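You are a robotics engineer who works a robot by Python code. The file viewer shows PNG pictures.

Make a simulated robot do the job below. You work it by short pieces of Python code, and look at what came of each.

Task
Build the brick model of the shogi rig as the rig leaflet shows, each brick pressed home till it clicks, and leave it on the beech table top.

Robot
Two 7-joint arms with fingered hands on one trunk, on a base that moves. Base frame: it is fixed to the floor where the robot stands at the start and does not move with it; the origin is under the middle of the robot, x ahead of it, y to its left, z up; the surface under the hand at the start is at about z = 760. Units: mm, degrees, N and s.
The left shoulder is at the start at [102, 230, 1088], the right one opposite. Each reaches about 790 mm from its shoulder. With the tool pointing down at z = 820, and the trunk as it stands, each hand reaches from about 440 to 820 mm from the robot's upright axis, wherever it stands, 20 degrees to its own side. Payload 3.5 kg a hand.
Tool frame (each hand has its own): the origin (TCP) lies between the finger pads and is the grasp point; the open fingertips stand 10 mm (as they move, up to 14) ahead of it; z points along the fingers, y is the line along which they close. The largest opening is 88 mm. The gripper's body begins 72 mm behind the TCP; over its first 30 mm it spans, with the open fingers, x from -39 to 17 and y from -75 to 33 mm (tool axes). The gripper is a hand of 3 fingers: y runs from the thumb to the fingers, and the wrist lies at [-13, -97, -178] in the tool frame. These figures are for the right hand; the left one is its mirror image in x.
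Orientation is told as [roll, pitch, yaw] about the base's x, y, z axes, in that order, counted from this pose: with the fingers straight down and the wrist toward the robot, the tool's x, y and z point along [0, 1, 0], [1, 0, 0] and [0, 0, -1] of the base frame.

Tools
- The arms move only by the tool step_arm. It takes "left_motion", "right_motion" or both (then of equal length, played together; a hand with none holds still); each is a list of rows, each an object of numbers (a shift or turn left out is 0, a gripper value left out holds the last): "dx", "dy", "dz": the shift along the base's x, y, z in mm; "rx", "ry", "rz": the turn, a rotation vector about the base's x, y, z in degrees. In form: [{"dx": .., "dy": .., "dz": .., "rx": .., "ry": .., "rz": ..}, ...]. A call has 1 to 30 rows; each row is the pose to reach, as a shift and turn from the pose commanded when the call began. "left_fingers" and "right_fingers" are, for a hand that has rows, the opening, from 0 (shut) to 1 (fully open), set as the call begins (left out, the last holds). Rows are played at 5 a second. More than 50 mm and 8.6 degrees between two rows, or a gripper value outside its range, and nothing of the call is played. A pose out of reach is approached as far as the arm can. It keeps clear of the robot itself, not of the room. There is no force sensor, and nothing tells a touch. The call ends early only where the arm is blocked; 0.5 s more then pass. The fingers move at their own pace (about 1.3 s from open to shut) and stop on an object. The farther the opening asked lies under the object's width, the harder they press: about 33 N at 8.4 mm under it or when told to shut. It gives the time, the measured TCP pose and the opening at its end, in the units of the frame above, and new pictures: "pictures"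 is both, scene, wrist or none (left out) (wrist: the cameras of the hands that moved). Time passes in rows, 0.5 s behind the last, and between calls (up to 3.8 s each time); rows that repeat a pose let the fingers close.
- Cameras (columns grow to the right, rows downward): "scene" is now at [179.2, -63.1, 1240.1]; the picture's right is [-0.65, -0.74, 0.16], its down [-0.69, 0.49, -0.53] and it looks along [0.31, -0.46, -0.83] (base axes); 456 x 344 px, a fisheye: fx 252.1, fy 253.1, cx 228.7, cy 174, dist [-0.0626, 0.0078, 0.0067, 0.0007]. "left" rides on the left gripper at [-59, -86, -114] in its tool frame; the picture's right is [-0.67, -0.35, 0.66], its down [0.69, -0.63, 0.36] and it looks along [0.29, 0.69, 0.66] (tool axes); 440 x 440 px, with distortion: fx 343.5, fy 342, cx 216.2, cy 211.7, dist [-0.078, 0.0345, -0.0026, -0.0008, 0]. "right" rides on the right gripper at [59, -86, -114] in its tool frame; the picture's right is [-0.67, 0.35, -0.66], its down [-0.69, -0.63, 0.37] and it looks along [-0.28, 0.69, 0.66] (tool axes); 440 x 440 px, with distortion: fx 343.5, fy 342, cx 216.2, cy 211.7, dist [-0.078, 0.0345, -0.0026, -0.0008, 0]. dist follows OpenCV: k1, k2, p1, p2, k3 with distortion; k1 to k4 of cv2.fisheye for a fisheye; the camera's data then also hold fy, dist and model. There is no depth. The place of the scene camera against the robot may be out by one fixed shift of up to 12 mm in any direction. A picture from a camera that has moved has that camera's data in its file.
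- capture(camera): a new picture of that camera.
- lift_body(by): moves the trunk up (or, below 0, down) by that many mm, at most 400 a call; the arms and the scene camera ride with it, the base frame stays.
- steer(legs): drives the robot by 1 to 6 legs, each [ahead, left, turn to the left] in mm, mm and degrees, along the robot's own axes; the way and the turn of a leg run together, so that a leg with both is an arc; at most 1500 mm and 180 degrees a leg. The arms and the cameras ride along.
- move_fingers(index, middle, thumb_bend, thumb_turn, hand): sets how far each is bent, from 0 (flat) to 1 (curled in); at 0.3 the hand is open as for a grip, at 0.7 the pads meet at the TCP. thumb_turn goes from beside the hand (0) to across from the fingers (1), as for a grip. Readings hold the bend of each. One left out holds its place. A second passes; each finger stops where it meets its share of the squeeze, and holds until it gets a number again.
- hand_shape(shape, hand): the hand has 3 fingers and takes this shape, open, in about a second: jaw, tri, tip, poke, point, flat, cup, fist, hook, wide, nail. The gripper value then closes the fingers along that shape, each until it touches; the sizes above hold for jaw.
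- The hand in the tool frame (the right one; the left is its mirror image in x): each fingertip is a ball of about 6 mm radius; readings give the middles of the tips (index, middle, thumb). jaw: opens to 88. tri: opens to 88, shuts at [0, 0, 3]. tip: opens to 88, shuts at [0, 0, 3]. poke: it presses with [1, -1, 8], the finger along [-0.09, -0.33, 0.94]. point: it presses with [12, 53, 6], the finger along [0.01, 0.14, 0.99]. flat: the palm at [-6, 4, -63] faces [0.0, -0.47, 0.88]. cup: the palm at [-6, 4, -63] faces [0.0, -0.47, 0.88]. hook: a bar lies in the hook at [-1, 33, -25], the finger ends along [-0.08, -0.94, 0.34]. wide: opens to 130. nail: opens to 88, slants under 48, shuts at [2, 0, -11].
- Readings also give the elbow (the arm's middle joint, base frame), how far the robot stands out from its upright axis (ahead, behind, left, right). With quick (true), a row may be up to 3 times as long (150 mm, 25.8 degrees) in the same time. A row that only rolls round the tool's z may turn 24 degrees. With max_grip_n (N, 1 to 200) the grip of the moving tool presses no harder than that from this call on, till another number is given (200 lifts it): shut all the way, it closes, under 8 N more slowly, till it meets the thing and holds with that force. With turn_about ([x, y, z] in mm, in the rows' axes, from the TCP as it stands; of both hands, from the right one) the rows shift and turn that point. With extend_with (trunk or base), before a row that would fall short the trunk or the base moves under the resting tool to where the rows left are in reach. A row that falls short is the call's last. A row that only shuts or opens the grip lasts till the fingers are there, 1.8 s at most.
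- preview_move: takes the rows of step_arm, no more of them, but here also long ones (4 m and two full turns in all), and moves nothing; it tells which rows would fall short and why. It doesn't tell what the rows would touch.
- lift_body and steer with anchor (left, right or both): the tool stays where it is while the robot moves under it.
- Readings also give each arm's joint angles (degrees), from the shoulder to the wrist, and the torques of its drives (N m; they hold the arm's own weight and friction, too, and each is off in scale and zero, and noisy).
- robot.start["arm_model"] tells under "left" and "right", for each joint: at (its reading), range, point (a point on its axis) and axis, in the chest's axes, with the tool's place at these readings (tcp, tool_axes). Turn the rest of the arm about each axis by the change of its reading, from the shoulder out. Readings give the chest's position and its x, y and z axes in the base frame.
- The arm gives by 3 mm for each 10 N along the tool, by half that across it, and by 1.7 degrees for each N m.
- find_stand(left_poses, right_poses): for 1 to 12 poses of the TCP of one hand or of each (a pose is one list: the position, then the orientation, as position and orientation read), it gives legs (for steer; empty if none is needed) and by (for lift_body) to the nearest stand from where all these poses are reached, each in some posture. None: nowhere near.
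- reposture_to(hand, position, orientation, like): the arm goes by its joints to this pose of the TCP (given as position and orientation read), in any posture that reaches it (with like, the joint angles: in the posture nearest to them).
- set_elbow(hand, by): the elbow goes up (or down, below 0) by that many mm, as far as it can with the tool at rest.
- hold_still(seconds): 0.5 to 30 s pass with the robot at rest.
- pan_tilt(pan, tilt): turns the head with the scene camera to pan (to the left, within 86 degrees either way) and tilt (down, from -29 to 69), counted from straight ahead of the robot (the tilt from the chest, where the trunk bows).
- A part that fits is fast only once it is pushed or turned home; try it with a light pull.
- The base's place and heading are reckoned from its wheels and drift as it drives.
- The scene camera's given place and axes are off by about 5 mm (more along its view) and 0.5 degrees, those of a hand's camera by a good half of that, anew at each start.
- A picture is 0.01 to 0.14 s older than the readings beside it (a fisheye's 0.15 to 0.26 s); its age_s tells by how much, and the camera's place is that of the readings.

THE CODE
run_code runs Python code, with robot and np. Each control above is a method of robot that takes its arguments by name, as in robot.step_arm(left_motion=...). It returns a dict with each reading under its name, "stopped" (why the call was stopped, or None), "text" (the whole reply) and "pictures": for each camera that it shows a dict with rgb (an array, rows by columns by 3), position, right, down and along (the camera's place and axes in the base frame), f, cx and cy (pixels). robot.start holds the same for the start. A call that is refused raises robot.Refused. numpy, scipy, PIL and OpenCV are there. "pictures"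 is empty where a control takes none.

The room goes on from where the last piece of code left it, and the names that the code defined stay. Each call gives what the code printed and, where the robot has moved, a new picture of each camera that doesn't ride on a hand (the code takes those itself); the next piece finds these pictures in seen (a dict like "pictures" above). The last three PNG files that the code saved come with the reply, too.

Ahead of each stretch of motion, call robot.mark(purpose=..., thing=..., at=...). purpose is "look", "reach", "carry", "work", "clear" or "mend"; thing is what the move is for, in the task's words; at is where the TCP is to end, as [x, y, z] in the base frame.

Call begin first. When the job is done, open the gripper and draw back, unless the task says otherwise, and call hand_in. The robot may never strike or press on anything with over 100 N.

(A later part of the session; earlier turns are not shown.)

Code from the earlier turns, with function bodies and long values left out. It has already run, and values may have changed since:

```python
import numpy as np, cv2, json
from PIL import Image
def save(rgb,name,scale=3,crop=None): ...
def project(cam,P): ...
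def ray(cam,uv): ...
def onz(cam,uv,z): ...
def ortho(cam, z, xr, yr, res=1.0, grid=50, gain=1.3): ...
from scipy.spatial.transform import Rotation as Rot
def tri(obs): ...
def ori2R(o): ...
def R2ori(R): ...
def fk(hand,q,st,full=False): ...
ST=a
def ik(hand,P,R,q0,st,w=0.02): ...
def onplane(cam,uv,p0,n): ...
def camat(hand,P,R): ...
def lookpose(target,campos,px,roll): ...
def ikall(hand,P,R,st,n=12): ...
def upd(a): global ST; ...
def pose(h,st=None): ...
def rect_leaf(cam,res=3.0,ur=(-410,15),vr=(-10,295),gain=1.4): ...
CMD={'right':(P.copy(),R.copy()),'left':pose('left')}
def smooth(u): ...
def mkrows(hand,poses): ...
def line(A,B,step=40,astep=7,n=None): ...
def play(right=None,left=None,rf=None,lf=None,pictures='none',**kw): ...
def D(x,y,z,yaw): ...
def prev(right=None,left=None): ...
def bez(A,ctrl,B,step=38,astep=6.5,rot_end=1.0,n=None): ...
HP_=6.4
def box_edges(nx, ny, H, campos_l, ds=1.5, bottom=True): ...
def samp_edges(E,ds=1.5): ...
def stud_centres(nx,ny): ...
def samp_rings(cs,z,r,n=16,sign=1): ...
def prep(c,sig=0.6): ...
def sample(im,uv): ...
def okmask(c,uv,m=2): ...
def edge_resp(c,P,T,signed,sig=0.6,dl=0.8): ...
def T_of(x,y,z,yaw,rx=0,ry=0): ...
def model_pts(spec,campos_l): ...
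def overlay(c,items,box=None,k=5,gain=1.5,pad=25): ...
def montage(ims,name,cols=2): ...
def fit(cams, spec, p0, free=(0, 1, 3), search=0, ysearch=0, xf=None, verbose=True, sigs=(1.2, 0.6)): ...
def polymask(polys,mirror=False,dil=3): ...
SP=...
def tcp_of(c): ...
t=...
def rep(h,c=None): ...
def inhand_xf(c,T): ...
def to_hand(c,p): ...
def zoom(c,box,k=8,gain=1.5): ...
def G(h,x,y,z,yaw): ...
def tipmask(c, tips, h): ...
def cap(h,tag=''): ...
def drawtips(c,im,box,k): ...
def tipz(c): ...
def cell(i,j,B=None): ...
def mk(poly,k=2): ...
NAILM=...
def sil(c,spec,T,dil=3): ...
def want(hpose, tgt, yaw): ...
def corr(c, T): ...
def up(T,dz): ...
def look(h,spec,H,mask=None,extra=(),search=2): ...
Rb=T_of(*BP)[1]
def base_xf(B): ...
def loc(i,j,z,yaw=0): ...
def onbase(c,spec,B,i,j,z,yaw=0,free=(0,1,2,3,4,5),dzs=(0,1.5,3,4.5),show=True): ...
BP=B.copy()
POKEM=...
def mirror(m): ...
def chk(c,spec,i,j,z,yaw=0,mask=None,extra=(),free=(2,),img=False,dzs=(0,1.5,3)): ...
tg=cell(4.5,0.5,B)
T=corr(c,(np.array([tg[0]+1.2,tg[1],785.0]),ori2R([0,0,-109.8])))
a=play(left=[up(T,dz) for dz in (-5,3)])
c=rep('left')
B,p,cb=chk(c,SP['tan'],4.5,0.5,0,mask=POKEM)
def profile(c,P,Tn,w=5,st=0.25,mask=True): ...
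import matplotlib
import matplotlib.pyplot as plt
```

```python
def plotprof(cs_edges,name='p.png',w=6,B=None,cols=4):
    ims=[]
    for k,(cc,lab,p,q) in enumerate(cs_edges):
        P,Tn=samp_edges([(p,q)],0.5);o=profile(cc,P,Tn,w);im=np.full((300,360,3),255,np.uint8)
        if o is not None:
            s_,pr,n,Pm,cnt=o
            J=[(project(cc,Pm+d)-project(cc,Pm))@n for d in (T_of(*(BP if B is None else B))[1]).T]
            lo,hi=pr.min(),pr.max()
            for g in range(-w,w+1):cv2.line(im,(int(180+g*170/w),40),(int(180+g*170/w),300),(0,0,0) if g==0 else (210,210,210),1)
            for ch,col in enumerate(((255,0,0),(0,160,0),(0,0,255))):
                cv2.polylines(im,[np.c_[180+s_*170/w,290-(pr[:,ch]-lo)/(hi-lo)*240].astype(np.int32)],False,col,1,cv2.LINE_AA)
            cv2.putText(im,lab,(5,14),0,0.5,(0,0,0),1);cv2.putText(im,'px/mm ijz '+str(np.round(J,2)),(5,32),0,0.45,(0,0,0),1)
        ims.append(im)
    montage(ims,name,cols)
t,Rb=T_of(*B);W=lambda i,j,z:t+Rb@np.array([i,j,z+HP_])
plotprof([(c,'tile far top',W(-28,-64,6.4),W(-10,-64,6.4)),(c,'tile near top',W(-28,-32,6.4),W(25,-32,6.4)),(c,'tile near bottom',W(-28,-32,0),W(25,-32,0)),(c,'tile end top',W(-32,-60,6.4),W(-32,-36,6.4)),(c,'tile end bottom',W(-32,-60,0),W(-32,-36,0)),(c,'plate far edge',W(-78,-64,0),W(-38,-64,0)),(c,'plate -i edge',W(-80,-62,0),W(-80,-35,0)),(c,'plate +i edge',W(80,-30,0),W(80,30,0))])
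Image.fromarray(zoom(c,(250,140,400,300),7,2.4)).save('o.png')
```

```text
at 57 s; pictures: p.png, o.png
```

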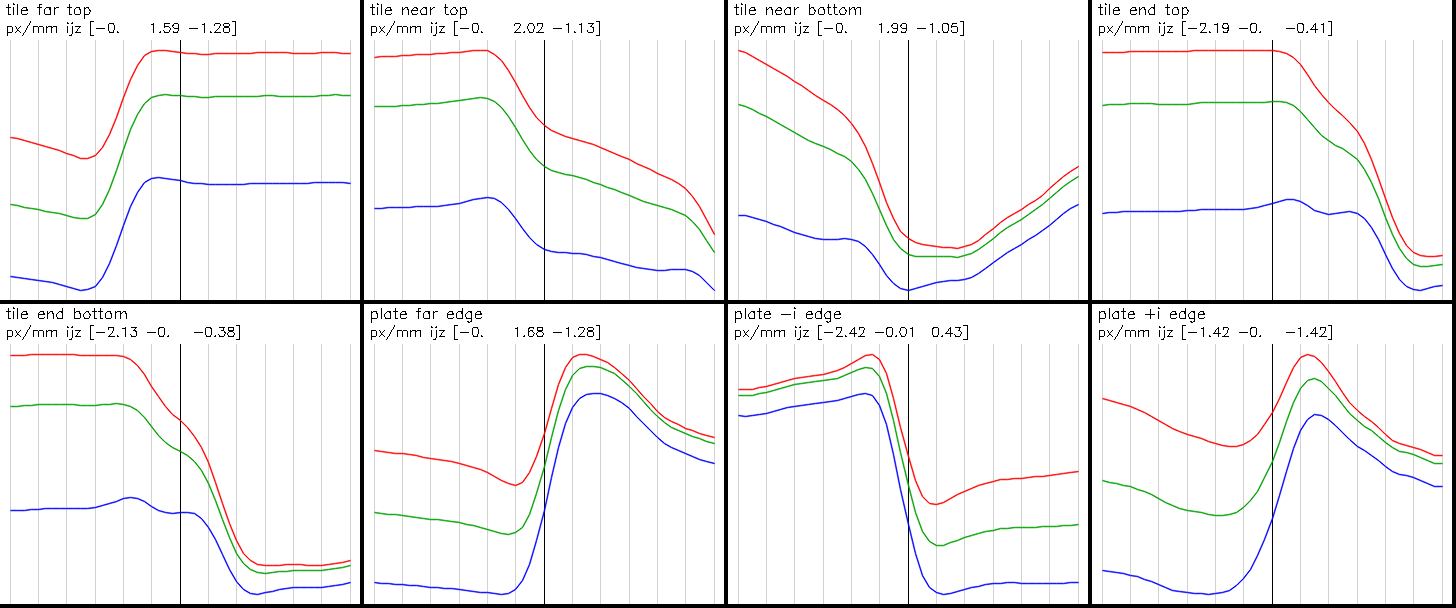

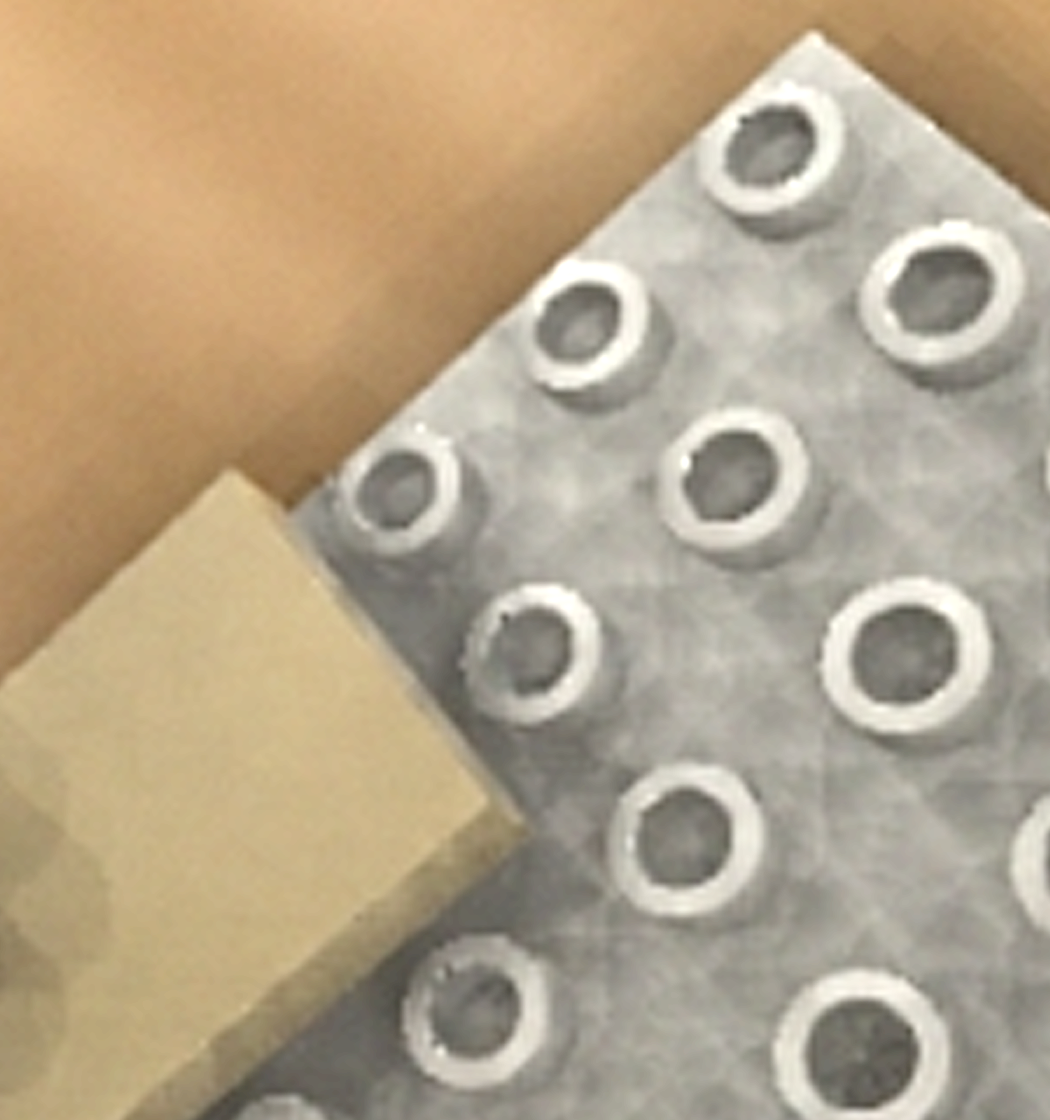

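```python
BP=B.copy();Rb=T_of(*BP)[1]
p=onbase(c,SP['tan'],B,4.5,0.5,0)
robot.mark(purpose="mend",thing="tan tile (step 2)",at=[T[0][0],T[0][1],780])
def sh(T,di,dj,dz): return (T[0]+T_of(*BP)[1]@np.array([di,dj,dz],float),T[1])
a=play(left=[sh(T,0,0,0),sh(T,0,0,-2.5),sh(T,1,-0.8,-2.5),sh(T,2,-1.6,-2.5),sh(T,3.2,-2.5,-2.8)])
c=rep('left');B,p,cb=chk(c,SP['tan'],4.5,0.5,0,mask=POKEM,free=(0,1,2,3,4,5))
montage([overlay(c,[(SP['tan'],base_xf(B)(c,T_of(*p)))],box=(170,180,350,380),k=4,gain=2.2),overlay(c,[(SP['tan'],base_xf(B)(c,T_of(*loc(4.5,0.5,0))))],box=(170,180,350,380),k=4,gain=2.2)],'o.png')
```

```text
tan off nominal [di,dj,dz,yaw,rx,ry] [-1.24  0.9   2.86  1.43 -1.35 -2.26] score 2.54
left t 58.5 at [ 375.3 -483.4  785. ] [-0.5, 0.0, -109.9] err [-0.5  2.1  2.3] [-0.1  0.3  0.1] w 0.1
cam-tcp [ 372.82 -483.53  784.  ] [  -0.32   -0.15 -109.82] -cmd [-2.95  1.99  1.34] tips [[-1.9, -2.7, 1.4], [8.0, -2.6, -39.8], [-5.4, -3.1, -33.8]] bend [0.71, 0.93, 1.0, 1.0] tq [14.05, 3.18, 4.28, -0.91, 0.05, 0.11, -0.07]
base [ 386.14 -435.76  760.22  -20.18    0.      0.  ] score 4.08 n 1158
tan off nominal [di,dj,dz,yaw,rx,ry] [-1.22  0.96  2.89  1.35 -0.88 -1.81] score 2.48
at 58 s; pictures: scene, o.png
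```

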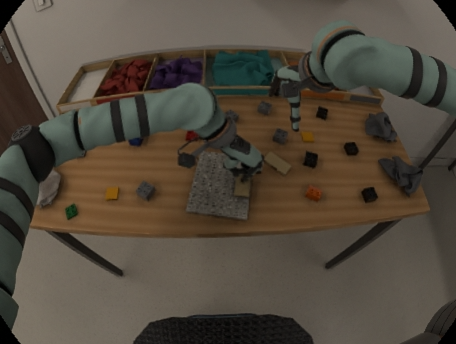

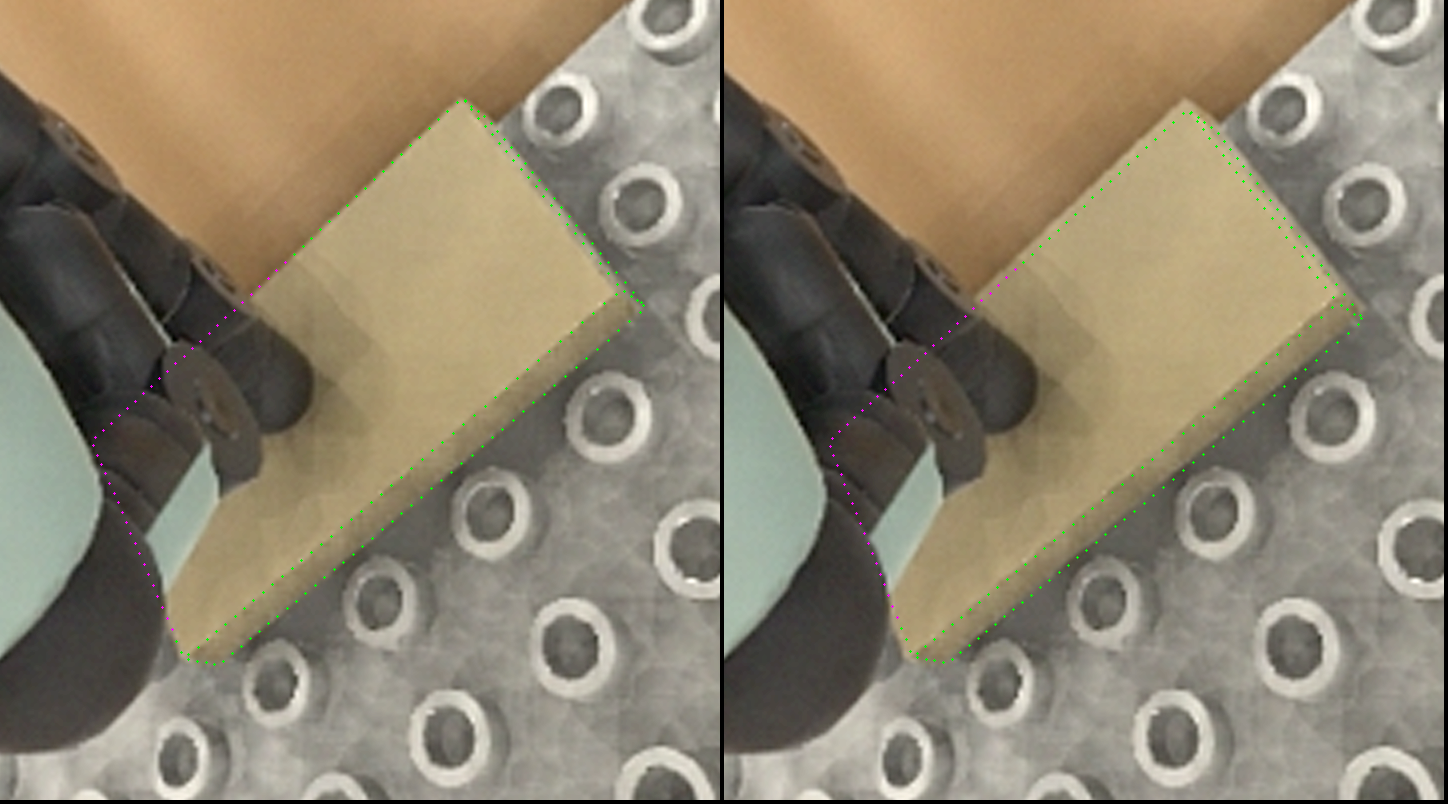

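```python
a=play(left=[sh(T,4.5,-3.7,-2.8),sh(T,5.8,-5,-2.8),sh(T,7,-6.2,-3)])
c=rep('left');B,p,cb=chk(c,SP['tan'],4.5,0.5,0,mask=POKEM,free=(0,1,2,3,4,5))
montage([overlay(c,[(SP['tan'],base_xf(B)(c,T_of(*p)))],box=(170,180,350,380),k=4,gain=2.2),overlay(c,[(SP['tan'],base_xf(B)(c,T_of(*loc(4.5,0.5,0))))],box=(170,180,350,380),k=4,gain=2.2)],'o.png')
```

```text
left t 59.3 at [ 375.5 -488.3  785.3] [-0.4, 0.0, -109.9] err [-2.6  2.   2.8] [-0.1  0.3  0.1] w 0.1
cam-tcp [ 375.71 -490.33  784.51] [-2.6000e-01 -5.0000e-02 -1.0993e+02] -cmd [-2.36 -0.03  2.05] tips [[-1.9, -2.7, 1.4], [8.0, -2.6, -39.8], [-5.4, -3.1, -33.8]] bend [0.71, 0.93, 1.0, 1.0] tq [12.87, 3.62, 3.94, -0.32, 0.1, 0.15, 0.02]
base [ 386.88 -437.78  761.03  -20.24    0.      0.  ] score 4.10 n 1055
tan off nominal [di,dj,dz,yaw,rx,ry] [-1.15  0.64  2.77  1.71 -1.41 -2.83] score 2.53
at 59 s; pictures: scene, o.png
```

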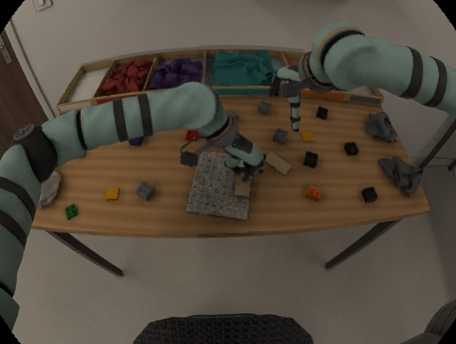

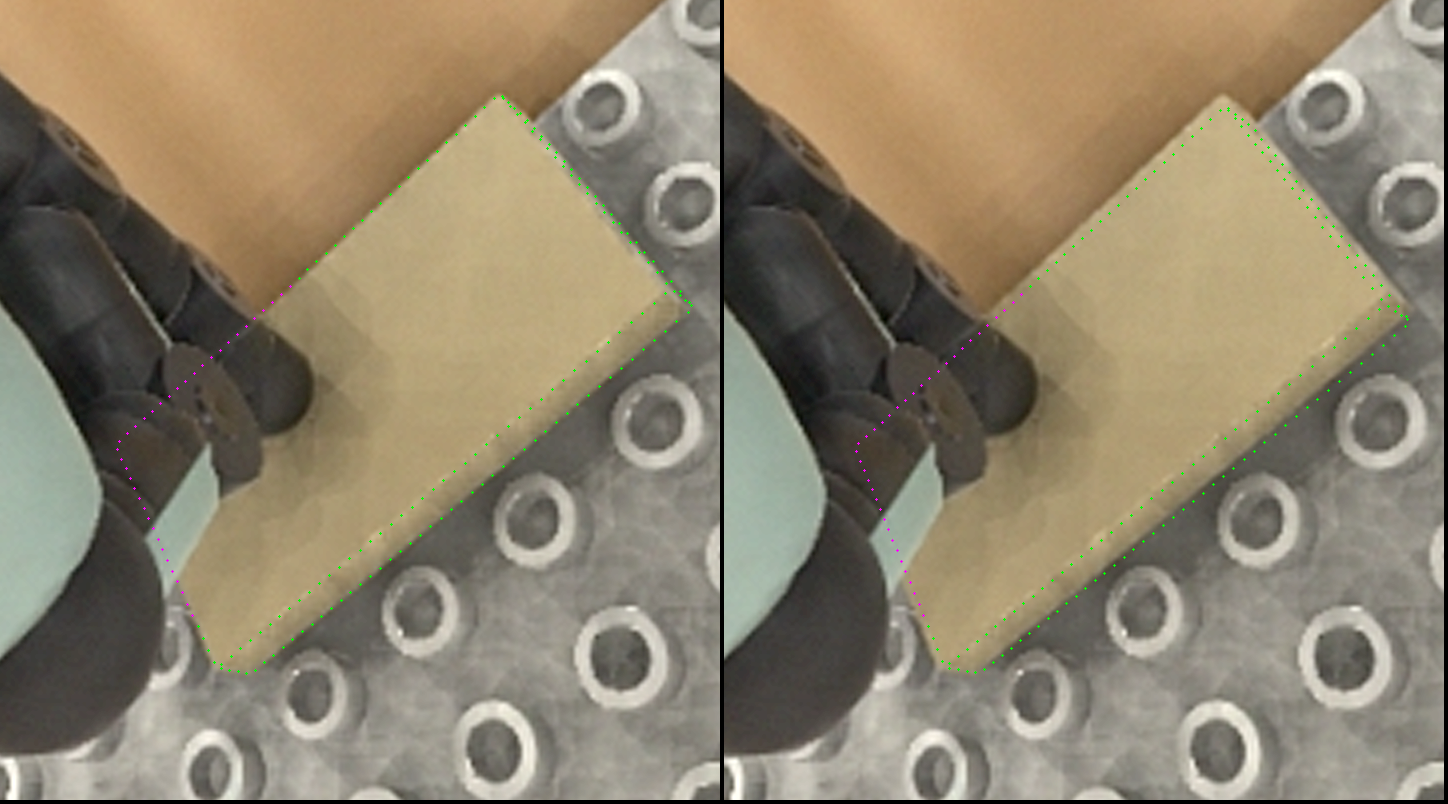

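```python
BP=B.copy();BP[2]=760.5
Rp=ori2R([0,0,BP[3]-90])
def PK(i,j,z):  # command that puts the poking tip's middle at base-local (i,j) mm, tool height z
    t,Rb=T_of(*BP);P=t+Rb@np.array([i+1.4,j+2.5,0]);P[2]=z;return (P+np.array([2.4,-0.3,0.0]),Rp)
T0=CMD['left']
a=play(left=[up(T0,8),PK(12,-34,791),PK(16,-21,789),PK(16,-21,783),PK(16,-21,781),PK(16,-24,781),PK(16,-26,781),PK(16,-28,781)])
c=rep('left');B,p,cb=chk(c,SP['tan'],4.5,0.5,0,mask=POKEM,free=(0,1,2,3,4,5))
def tiploc(c,B):
    P,R=tcp_of(c);t,Rb=T_of(*B);return ((P+c['tips']@R.T-t)@Rb-[0,0,HP_]).round(1)
print(tiploc(c,B)[0])
montage([overlay(c,[(SP['tan'],base_xf(B)(c,T_of(*p)))],box=(170,130,370,330),k=4,gain=2.2),overlay(c,[(SP['tan'],base_xf(B)(c,T_of(*loc(4.5,0.5,0))))],box=(170,130,370,330),k=4,gain=2.2)],'o.png')
```

```text
left t 61.2 at [ 395.8 -466.2  782.7] [-0.2, 0.1, -110.3] err [-1.   1.8  1.7] [ 0.2  0.2 -0.1] w 0.1
cam-tcp [ 393.31 -467.67  780.73] [-1.0000e-02  3.0000e-02 -1.1022e+02] -cmd [-3.47  0.35 -0.27] tips [[-2.3, 1.2, 1.0], [8.0, -2.6, -39.8], [-5.4, -3.1, -33.8]] bend [0.71, 0.93, 1.0, 1.0] tq [15.21, 3.67, 5.33, -0.23, 0.37, 0.31, 0.03]
base [ 384.88 -437.22  760.42  -20.17    0.      0.  ] score 4.34 n 1356
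tan off nominal [di,dj,dz,yaw,rx,ry] [-1.38  0.1   2.79  0.68 -0.84 -0.74] score 2.93
[ 16.1 -26.9  12.9]
at 61 s; pictures: scene, o.png
```

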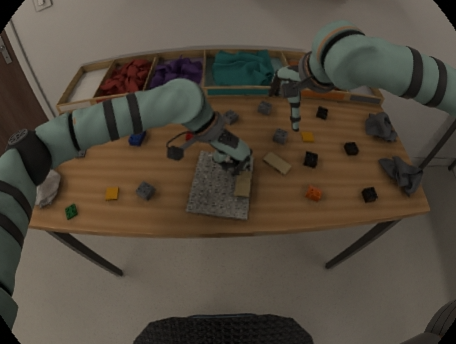

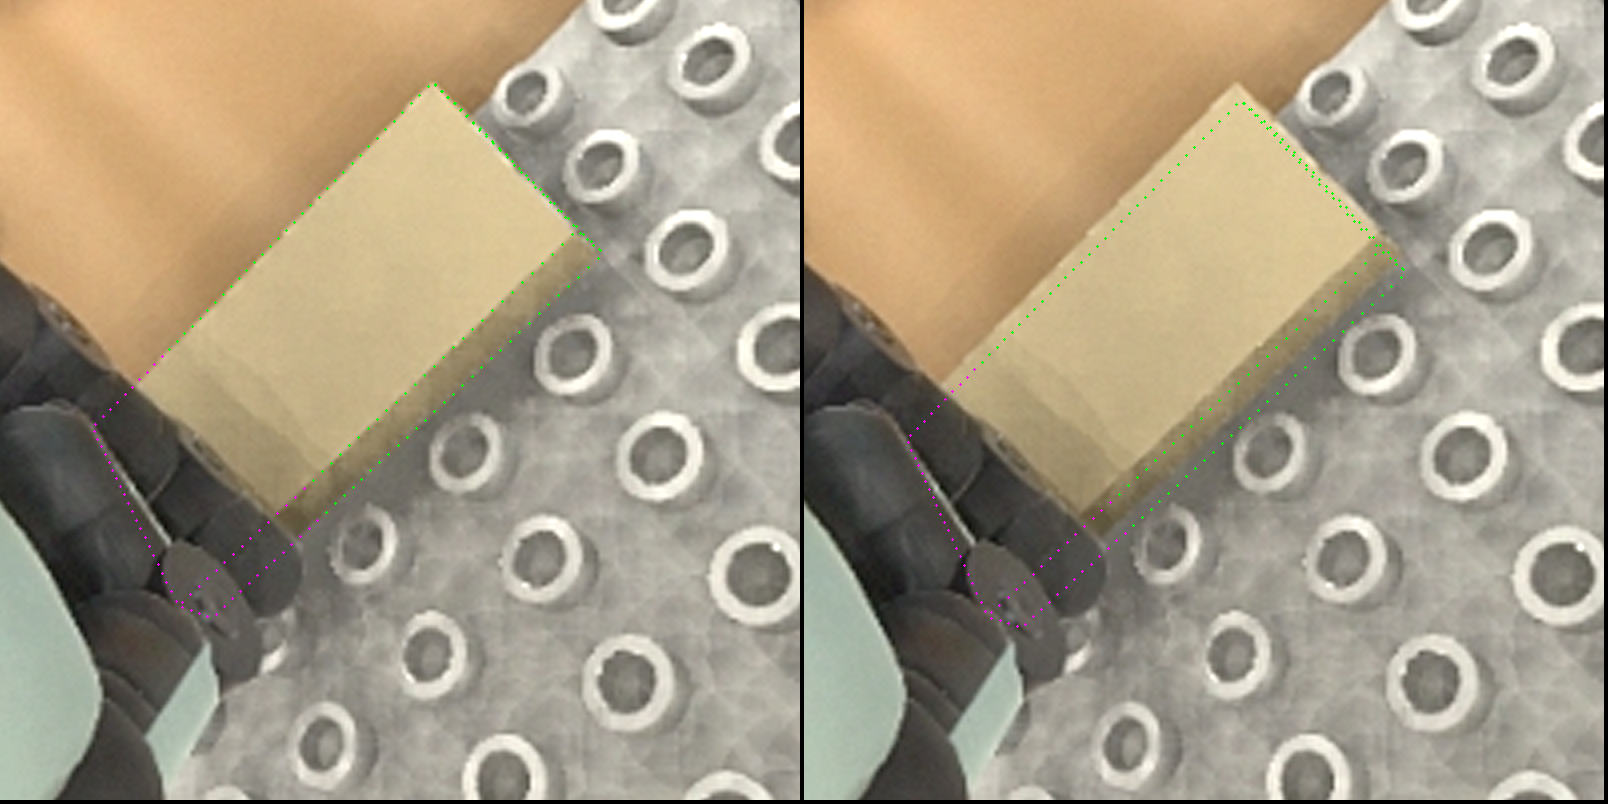

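```python
BP=B.copy();BP[2]=760.5
def PK(i,j,z):
    t,Rb=T_of(*BP);P=t+Rb@np.array([i+2.0,j+2.0,0]);P[2]=z;return (P+np.array([3.0,-0.3,0.0]),Rp)
a=play(left=[PK(16,-25,784),PK(12,-27,792),PK(-15,-38,794),PK(-40,-48,791),PK(-42,-48,784),PK(-42,-48,780.5),PK(-39,-48,780.3),PK(-37.2,-48,780.3),PK(-35.5,-48,780.3)])
c=rep('left');B,p,cb=chk(c,SP['tan'],4.5,0.5,0,mask=POKEM,free=(0,1,2,3,4,5))
print(tiploc(c,B)[0])
montage([overlay(c,[(SP['tan'],base_xf(B)(c,T_of(*p)))],box=(130,200,330,400),k=4,gain=2.2),overlay(c,[(SP['tan'],base_xf(B)(c,T_of(*loc(4.5,0.5,0))))],box=(130,200,330,400),k=4,gain=2.2)],'o.png')
```

```text
left t 63.5 at [ 338.3 -467.6  781.3] [-0.1, 0.0, -110.3] err [-2.3  1.5  1. ] [ 0.   0.1 -0.1] w 0.1
cam-tcp [ 337.78 -468.87  780.03] [-0.0000e+00  1.1000e-01 -1.1006e+02] -cmd [-2.79  0.27 -0.27] tips [[-2.3, 1.2, 1.0], [8.0, -2.6, -39.8], [-5.4, -3.1, -33.8]] bend [0.71, 0.93, 1.0, 1.0] tq [13.91, 3.68, 5.35, -0.08, 0.24, 0.26, 0.02]
base [ 386.42 -437.52  759.88  -19.97    0.      0.  ] score 4.16 n 1198
tan off nominal [di,dj,dz,yaw,rx,ry] [ 6.58 -2.9  -5.61  0.31 -9.02 -0.07] score 1.60
[-37.3 -47.3  12.8]
at 63 s; pictures: scene, o.png
```

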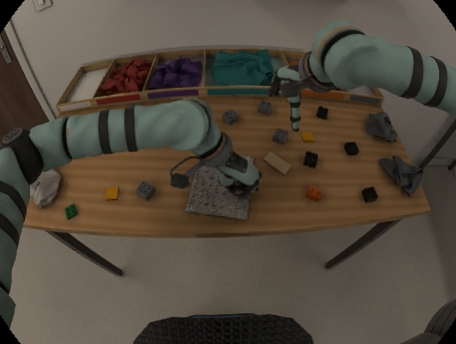

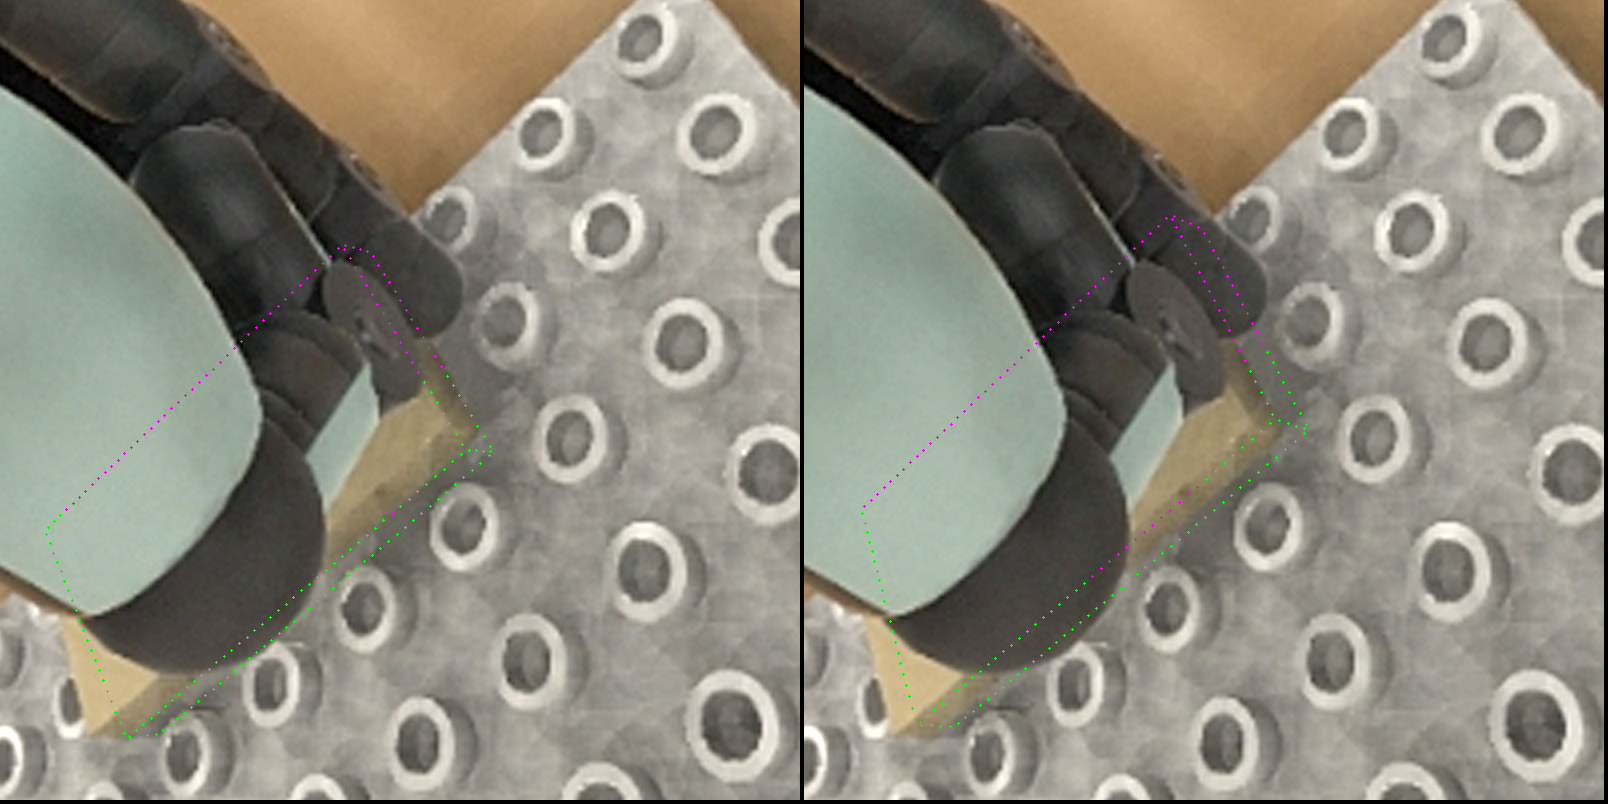

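```python
POKEM=mk([[0,380],[100,320],[200,290],[250,320],[370,415],[410,440],[455,490],[492,535],[492,560],[472,572],[472,600],[450,612],[425,655],[420,700],[385,735],[340,738],[290,705],[140,610],[0,800]])
c['mask']=POKEM.copy()
def gsearch(c,spec,B,i,j,z,yaw=0,rng=3,dzs=(0,1.5,3,4.2),free=(0,1,2,3),top=3):
    res=[]
    for dz in dzs:
        p=fit([c],spec,loc(i,j,z+dz,yaw),free=(0,1,3),xf=base_xf(B),verbose=False,search=rng,sigs=(0.9,0.6));s1=fit.score
        print('  dz',dz,(p-loc(i,j,z,yaw)).round(2),'%.2f'%s1);res.append((s1,p))
    p=max(res,key=lambda r:r[0])[1];p=fit([c],spec,p,free=free,xf=base_xf(B),verbose=False,sigs=(0.6,))
    print(spec['name'],'off',(p-loc(i,j,z,yaw)).round(2),'%.2f'%fit.score);return p
p=gsearch(c,SP['tan'],B,4.5,0.5,0)
montage([overlay(c,[(SP['tan'],base_xf(B)(c,T_of(*p)))],box=(130,250,290,400),k=6,gain=2.2)],'o.png')
```

```text
dz 0 [ 4.82 -1.06  0.    0.49  0.    0.  ] 1.74
  dz 1.5 [ 2.54 -0.16  1.5   0.65  0.    0.  ] 1.74
  dz 3 [1.57 0.73 3.   0.62 0.   0.  ] 1.86
  dz 4.2 [0.71 1.33 4.2  0.34 0.   0.  ] 1.83
tan off [1.33 0.89 3.3  0.59 0.   0.  ] 1.86
at 63 s; pictures: o.png
```

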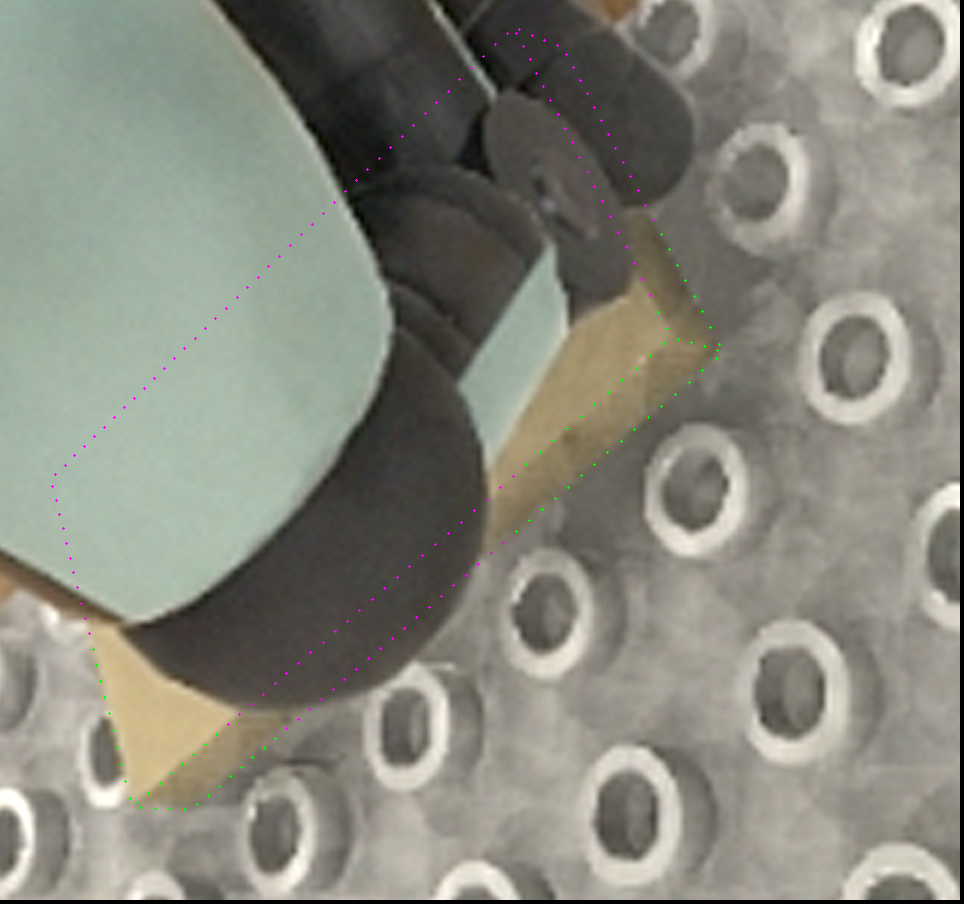

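```python
def jac(h,st):
    q=np.array(st[h+'_joint angles'],float);P0,_=fk(h,q,st);J=[]
    for i in range(7):
        d=np.zeros(7);d[i]=0.1;J.append((fk(h,q+d,st)[0]-P0)/np.radians(0.1)/1000)
    return np.array(J)
def force(h,st0,st=None):
    st=st or ST;dt=np.array(st[h+'_joint torques'])-np.array(st0[h+'_joint torques'])
    w=np.array([1,1,1,1.5,3,3,3.]);return np.linalg.lstsq(jac(h,st)*w[:,None],dt*w,rcond=None)[0].round(1)
BP=B.copy();BP[2]=760.3
robot.mark(purpose="work",thing="tan tile (step 2)",at=[cell(4.5,0.5)[0],cell(4.5,0.5)[1],782])
a=play(left=[PK(-38,-48,784),PK(-34,-48,793),PK(-10,-48,794),PK(1,-48,790)])
c=rep('left');st0=ST;B,p,cb=chk(c,SP['tan'],4.5,0.5,0,mask=POKEM,free=(0,1,2,3,4,5),dzs=(3,))
for zs in ((785,780,775,771),(768,),(765,)):
    a=play(left=[PK(1,-48,z) for z in zs])
    c=rep('left');print('F',force('left',st0));B,p,cb=chk(c,SP['tan'],4.5,0.5,0,mask=POKEM,free=(0,1,2,3,4,5))
    if p[2]-HP_<1:break
a=play(left=[PK(1,-48,z) for z in (773,783,790)])
c=rep('left');B,p,cb=chk(c,SP['tan'],4.5,0.5,0,mask=POKEM,free=(0,1,2,3,4,5))
montage([overlay(c,[(SP['tan'],base_xf(B)(c,T_of(*p)))],box=(170,180,350,380),k=4,gain=2.2),overlay(c,[(SP['tan'],base_xf(B)(c,T_of(*loc(4.5,0.5,0))))],box=(170,180,350,380),k=4,gain=2.2)],'o.png')
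```

```text
left t 64.8 at [ 374.8 -480.2  790.8] [-0.2, 0.0, -110.3] err [-1.7  1.9  0.8] [ 0.1  0.2 -0.1] w 0.1
cam-tcp [ 373.57 -481.94  789.44] [ 6.0000e-02  1.0000e-02 -1.1015e+02] -cmd [-2.96  0.14 -0.56] tips [[-1.8, 0.0, 2.5], [8.0, -2.6, -39.8], [-5.4, -3.1, -33.8]] bend [0.71, 0.93, 1.0, 1.0] tq [15.08, 4.22, 5.14, -0.07, 0.34, 0.34, 0.06]
base [ 387.   -437.85  760.34  -19.83    0.      0.  ] score 4.53 n 1098
tan off nominal [di,dj,dz,yaw,rx,ry] [ 1.93  0.16  2.8   1.22 -0.95 -0.35] score 2.45
left t 66.0 at [ 374.3 -484.   784. ] [0.0, -0.5, -110.2] err [-2.2 -1.9 13. ] [-0.5  0.2  0. ] w 0.1
cam-tcp [ 372.98 -484.28  783.83] [ 1.0000e-01 -5.4000e-01 -1.1009e+02] -cmd [-3.55 -2.2  12.83] tips [[-1.6, -2.8, 1.1], [8.0, -2.6, -39.8], [-5.4, -3.1, -33.8]] bend [0.72, 0.93, 1.0, 1.0] tq [2.9, 4.42, -7.12, -2.92, -1.69, -3.03, -0.26]
F [ -0.    5.1 -29.4]
base [ 387.05 -436.92  760.49  -19.95    0.      0.  ] score 4.47 n 1051
tan off nominal [di,dj,dz,yaw,rx,ry] [ 1.9   0.46  3.15  1.02 -0.92  0.14] score 2.24
left t 66.7 at [ 373.6 -484.8  785.8] [-0.1, -0.5, -110.2] err [-2.9 -2.7 17.8] [-0.4  0.3  0. ] w 0.1
cam-tcp [ 373.22 -486.51  783.11] [-2.0000e-02 -6.8000e-01 -1.0999e+02] -cmd [-3.31 -4.43 15.11] tips [[-2.9, -2.8, 1.1], [8.0, -2.6, -39.8], [-5.4, -3.1, -33.8]] bend [0.73, 0.93, 1.0, 1.0] tq [0.24, 5.99, -9.9, -3.26, -2.27, -3.8, -0.32]
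F [  0.1   8.3 -34.4]
base [ 387.71 -437.91  760.04  -19.85    0.      0.  ] score 4.47 n 1016
tan off nominal [di,dj,dz,yaw,rx,ry] [ 1.89 -1.02  2.22  2.8  -2.33 -2.59] score 2.18
left t 67.4 at [ 373.4 -485.   785.7] [0.0, -0.5, -110.2] err [-3.1 -2.9 20.7] [-0.5  0.2  0. ] w 0.1
cam-tcp [ 373.13 -486.82  782.95] [ 1.0000e-02 -6.8000e-01 -1.0997e+02] -cmd [-3.4  -4.75 17.95] tips [[-2.9, -2.8, 1.1], [8.0, -2.6, -39.8], [-5.4, -3.1, -33.8]] bend [0.73, 0.93, 1.0, 1.0] tq [-2.09, 4.92, -11.77, -3.65, -2.47, -4.08, -0.38]
F [ -0.2   6.7 -40.6]
base [ 387.76 -437.93  759.99  -19.83    0.      0.  ] score 4.46 n 1018
tan off nominal [di,dj,dz,yaw,rx,ry] [ 1.74 -0.61  2.53  1.57 -1.54 -0.68] score 2.18
left t 69.1 at [ 374.4 -480.2  791.8] [-0.1, 0.0, -110.3] err [-2.1  1.9  1.8] [ 0.   0.1 -0.1] w 0.1
cam-tcp [ 373.35 -481.56  789.96] [ 1.000e-02  1.000e-01 -1.102e+02] -cmd [-3.18  0.52 -0.04] tips [[-1.2, 0.2, 2.3], [8.0, -2.6, -39.8], [-5.4, -3.1, -33.8]] bend [0.71, 0.93, 1.0, 1.0] tq [14.28, 3.3, 5.46, -0.46, 0.42, 0.29, 0.0]
base [ 386.8  -437.32  760.13  -19.91    0.      0.  ] score 4.43 n 1108
tan off nominal [di,dj,dz,yaw,rx,ry] [ 1.71 -0.41  2.7   1.66 -0.9  -0.72] score 2.42
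at 69 s; pictures: scene, o.png
```

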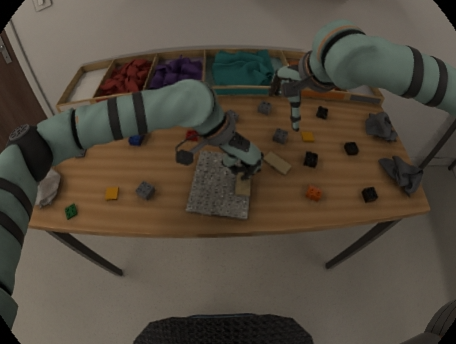

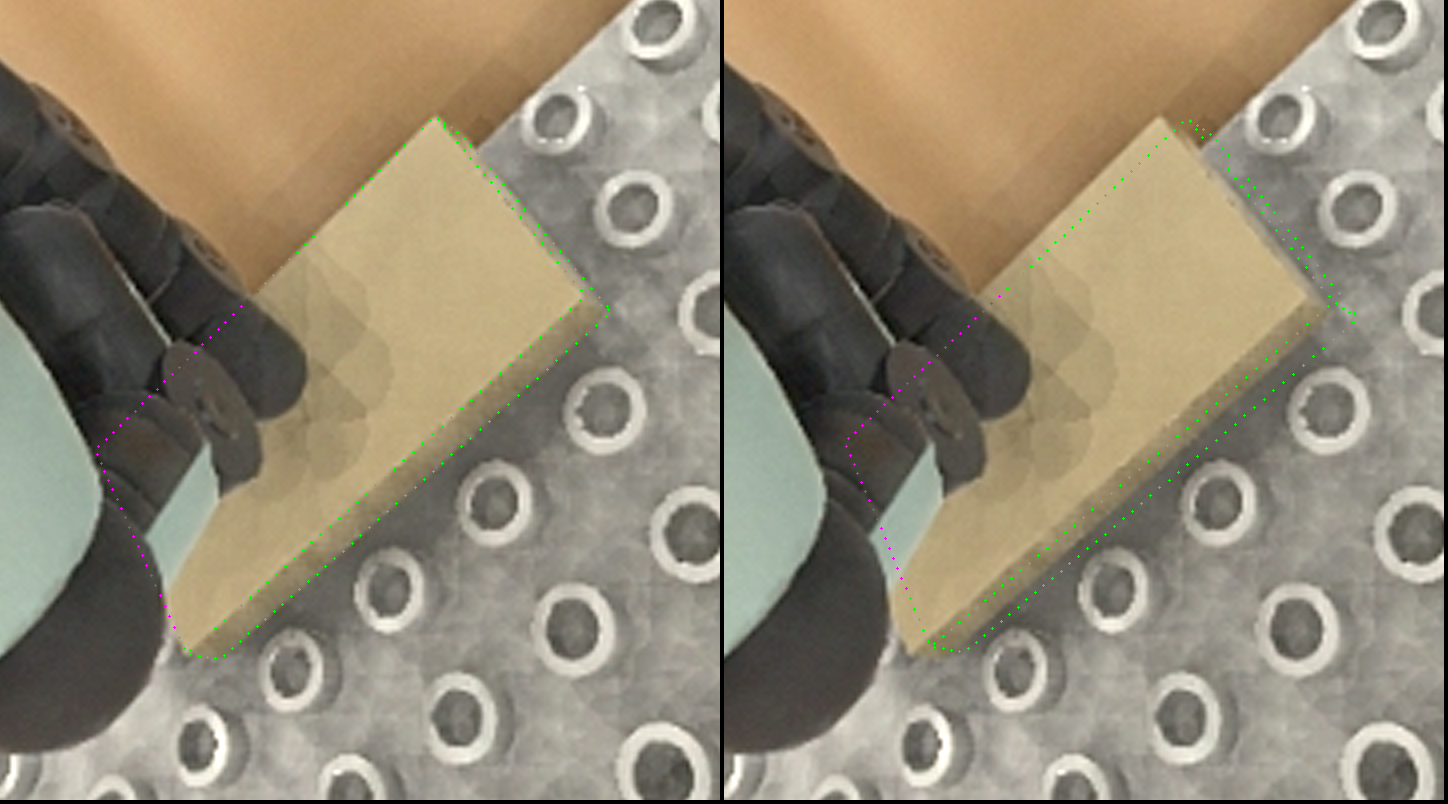

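```python
BP=B.copy();BP[2]=760.3
robot.mark(purpose="mend",thing="tan tile (step 2)",at=[cell(4.5,0.5)[0],cell(4.5,0.5)[1],768])
a=upd(robot.hand_shape(shape='nail',hand='left'))
Tt=base_xf(BP)(None,T_of(*p));yw=BP[3]+p[3]-90
T=corr(c,D(Tt[0][0]+1.0,Tt[0][1],768,yw))
a=play(left=[up(T,dz) for dz in (21,19,16,11,6,2,0)],lf=40/88)
c=rep('left');print(tiploc(c,BP))
a=play(left=[T]*4,lf=0,max_grip_n=7)
c=rep('left');c['mask']=NAILM.copy()
B,p,cb=chk(c,SP['tan'],4.5,0.5,0,free=(0,1,2,3,4,5),dzs=(2,3));print(tiploc(c,B));p_=gsearch(c,SP['tan'],B,4.5,0.5,0,dzs=(2.8,4.2))
montage([overlay(c,[(SP['tan'],base_xf(B)(c,T_of(*p_)))],box=(150,180,350,380),k=5,gain=2.2)],'o.png')
```

```text
left t 72.5 at [ 373.9 -480.9  769.3] [-0.3, 0.1, -108.3] err [-2.2  3.   1.3] [ 0.3  0.2 -0. ] w 40.2
cam-tcp [ 372.89 -482.58  768.25] [-1.000e-02  2.000e-02 -1.082e+02] -cmd [-3.2   1.36  0.21] tips [[-0.9, 25.9, -10.1], [6.6, -4.2, -41.0], [0.3, -28.2, -11.8]] bend [0.6, 0.93, 0.39, 1.0] tq [14.68, 3.98, 5.29, -0.18, 0.41, 0.28, 0.03]
[[  2.2 -73.2  11.6]
 [  8.8 -42.9  42.6]
 [  1.8 -19.1  13.4]]
left t 74.5 at [ 373.8 -481.7  770.3] [-0.3, 0.1, -108.3] err [-2.3  2.2  2.3] [ 0.3  0.2 -0. ] w 25.4
cam-tcp [ 372.52 -482.56  768.56] [-6.0000e-02  6.0000e-02 -1.0814e+02] -cmd [-3.57  1.38  0.52] tips [[-1.8, 18.1, -10.0], [7.2, -3.8, -48.0], [-1.5, -21.0, -10.2]] bend [0.7, 1.0, 0.5, 1.0] tq [13.34, 3.49, 4.26, -0.2, 0.3, 0.22, -0.01]
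base [ 386.98 -436.8   760.02  -19.87    0.      0.  ] score 4.28 n 962
tan off nominal [di,dj,dz,yaw,rx,ry] [ 0.59  0.3   1.54  1.01 -1.91  0.43] score 1.83
[[  0.7 -66.1  12.1]
 [  9.1 -44.   50.1]
 [ -0.2 -27.   12.4]]
  dz 2.8 [1.7  1.36 2.8  1.16 0.   0.  ] 2.03
  dz 4.2 [1.31 2.46 4.2  1.41 0.   0.  ] 2.06
tan off [1.43 2.16 3.81 1.39 0.   0.  ] 2.06
at 75 s; pictures: scene, o.png
```

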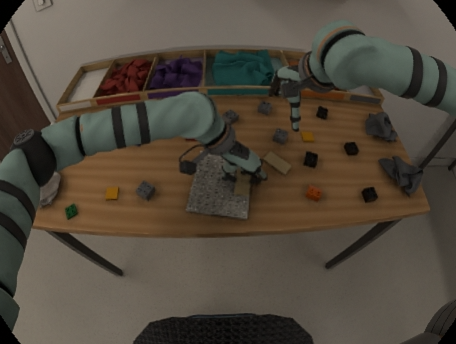

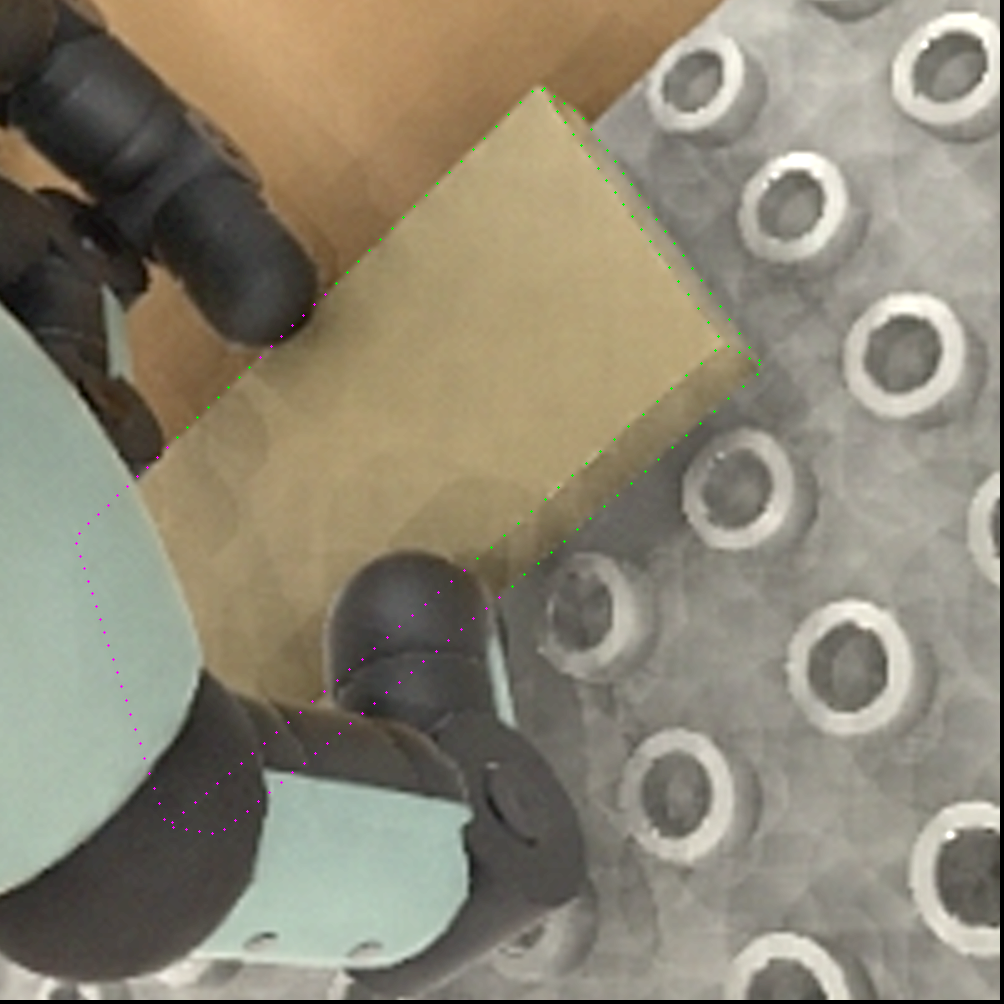

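```python
BP=B.copy()
def mv(T,di,dj,dz,dyaw=0,about=None):
    Rz=Rot.from_euler('z',dyaw,degrees=True).as_matrix();P=T[0] if about is None else about+Rz@(T[0]-about)
    return (P+T_of(*BP)[1]@np.array([di,dj,dz],float),Rz@T[1])
T=CMD['left']
a=play(left=[mv(T,0,0,1.8),mv(T,-0.9,-0.7,2,-0.6),mv(T,-1.7,-1.4,2,-1.2),mv(T,-1.7,-1.4,0.6,-1.2)])
c=rep('left');c['mask']=NAILM.copy()
B,p,cb=chk(c,SP['tan'],4.5,0.5,0,free=(0,1,2,3,4,5),dzs=(2,3));print(tiploc(c,B));p_=gsearch(c,SP['tan'],B,4.5,0.5,0,dzs=(1.5,2.8,4.2))
montage([overlay(c,[(SP['tan'],base_xf(B)(c,T_of(*p_)))],box=(150,180,350,380),k=5,gain=2.2)],'o.png')
```

```text
left t 75.6 at [ 372.7 -482.9  770.2] [-0.2, -0.4, -109.3] err [-1.3  1.8  1.6] [-0.2  0.3  0.2] w 25.0
cam-tcp [ 371.82 -483.63  767.34] [  -0.18   -0.41 -109.13] -cmd [-2.2   1.04 -1.3 ] tips [[-1.8, 18.1, -10.0], [6.7, -1.6, -49.9], [-1.5, -21.0, -10.2]] bend [0.7, 1.0, 0.5, 1.0] tq [14.18, 3.18, 4.85, -0.1, 0.33, 0.18, 0.04]
base [ 387.55 -436.83  758.62  -19.84    0.      0.  ] score 4.20 n 963
tan off nominal [di,dj,dz,yaw,rx,ry] [ 0.56  0.82  4.13  0.43 -0.01 -0.02] score 2.03
[[ -0.5 -67.4  12.5]
 [  7.9 -47.3  52.2]
 [ -0.6 -28.3  12.4]]
  dz 1.5 [ 1.2  -1.45  1.5  -0.16  0.    0.  ] 1.84
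  dz 2.8 [ 0.86 -0.32  2.8   0.06  0.    0.  ] 1.97
  dz 4.2 [0.54 0.87 4.2  0.43 0.   0.  ] 2.03
tan off [0.55 0.83 4.15 0.42 0.   0.  ] 2.03
at 76 s; pictures: scene, o.png
```

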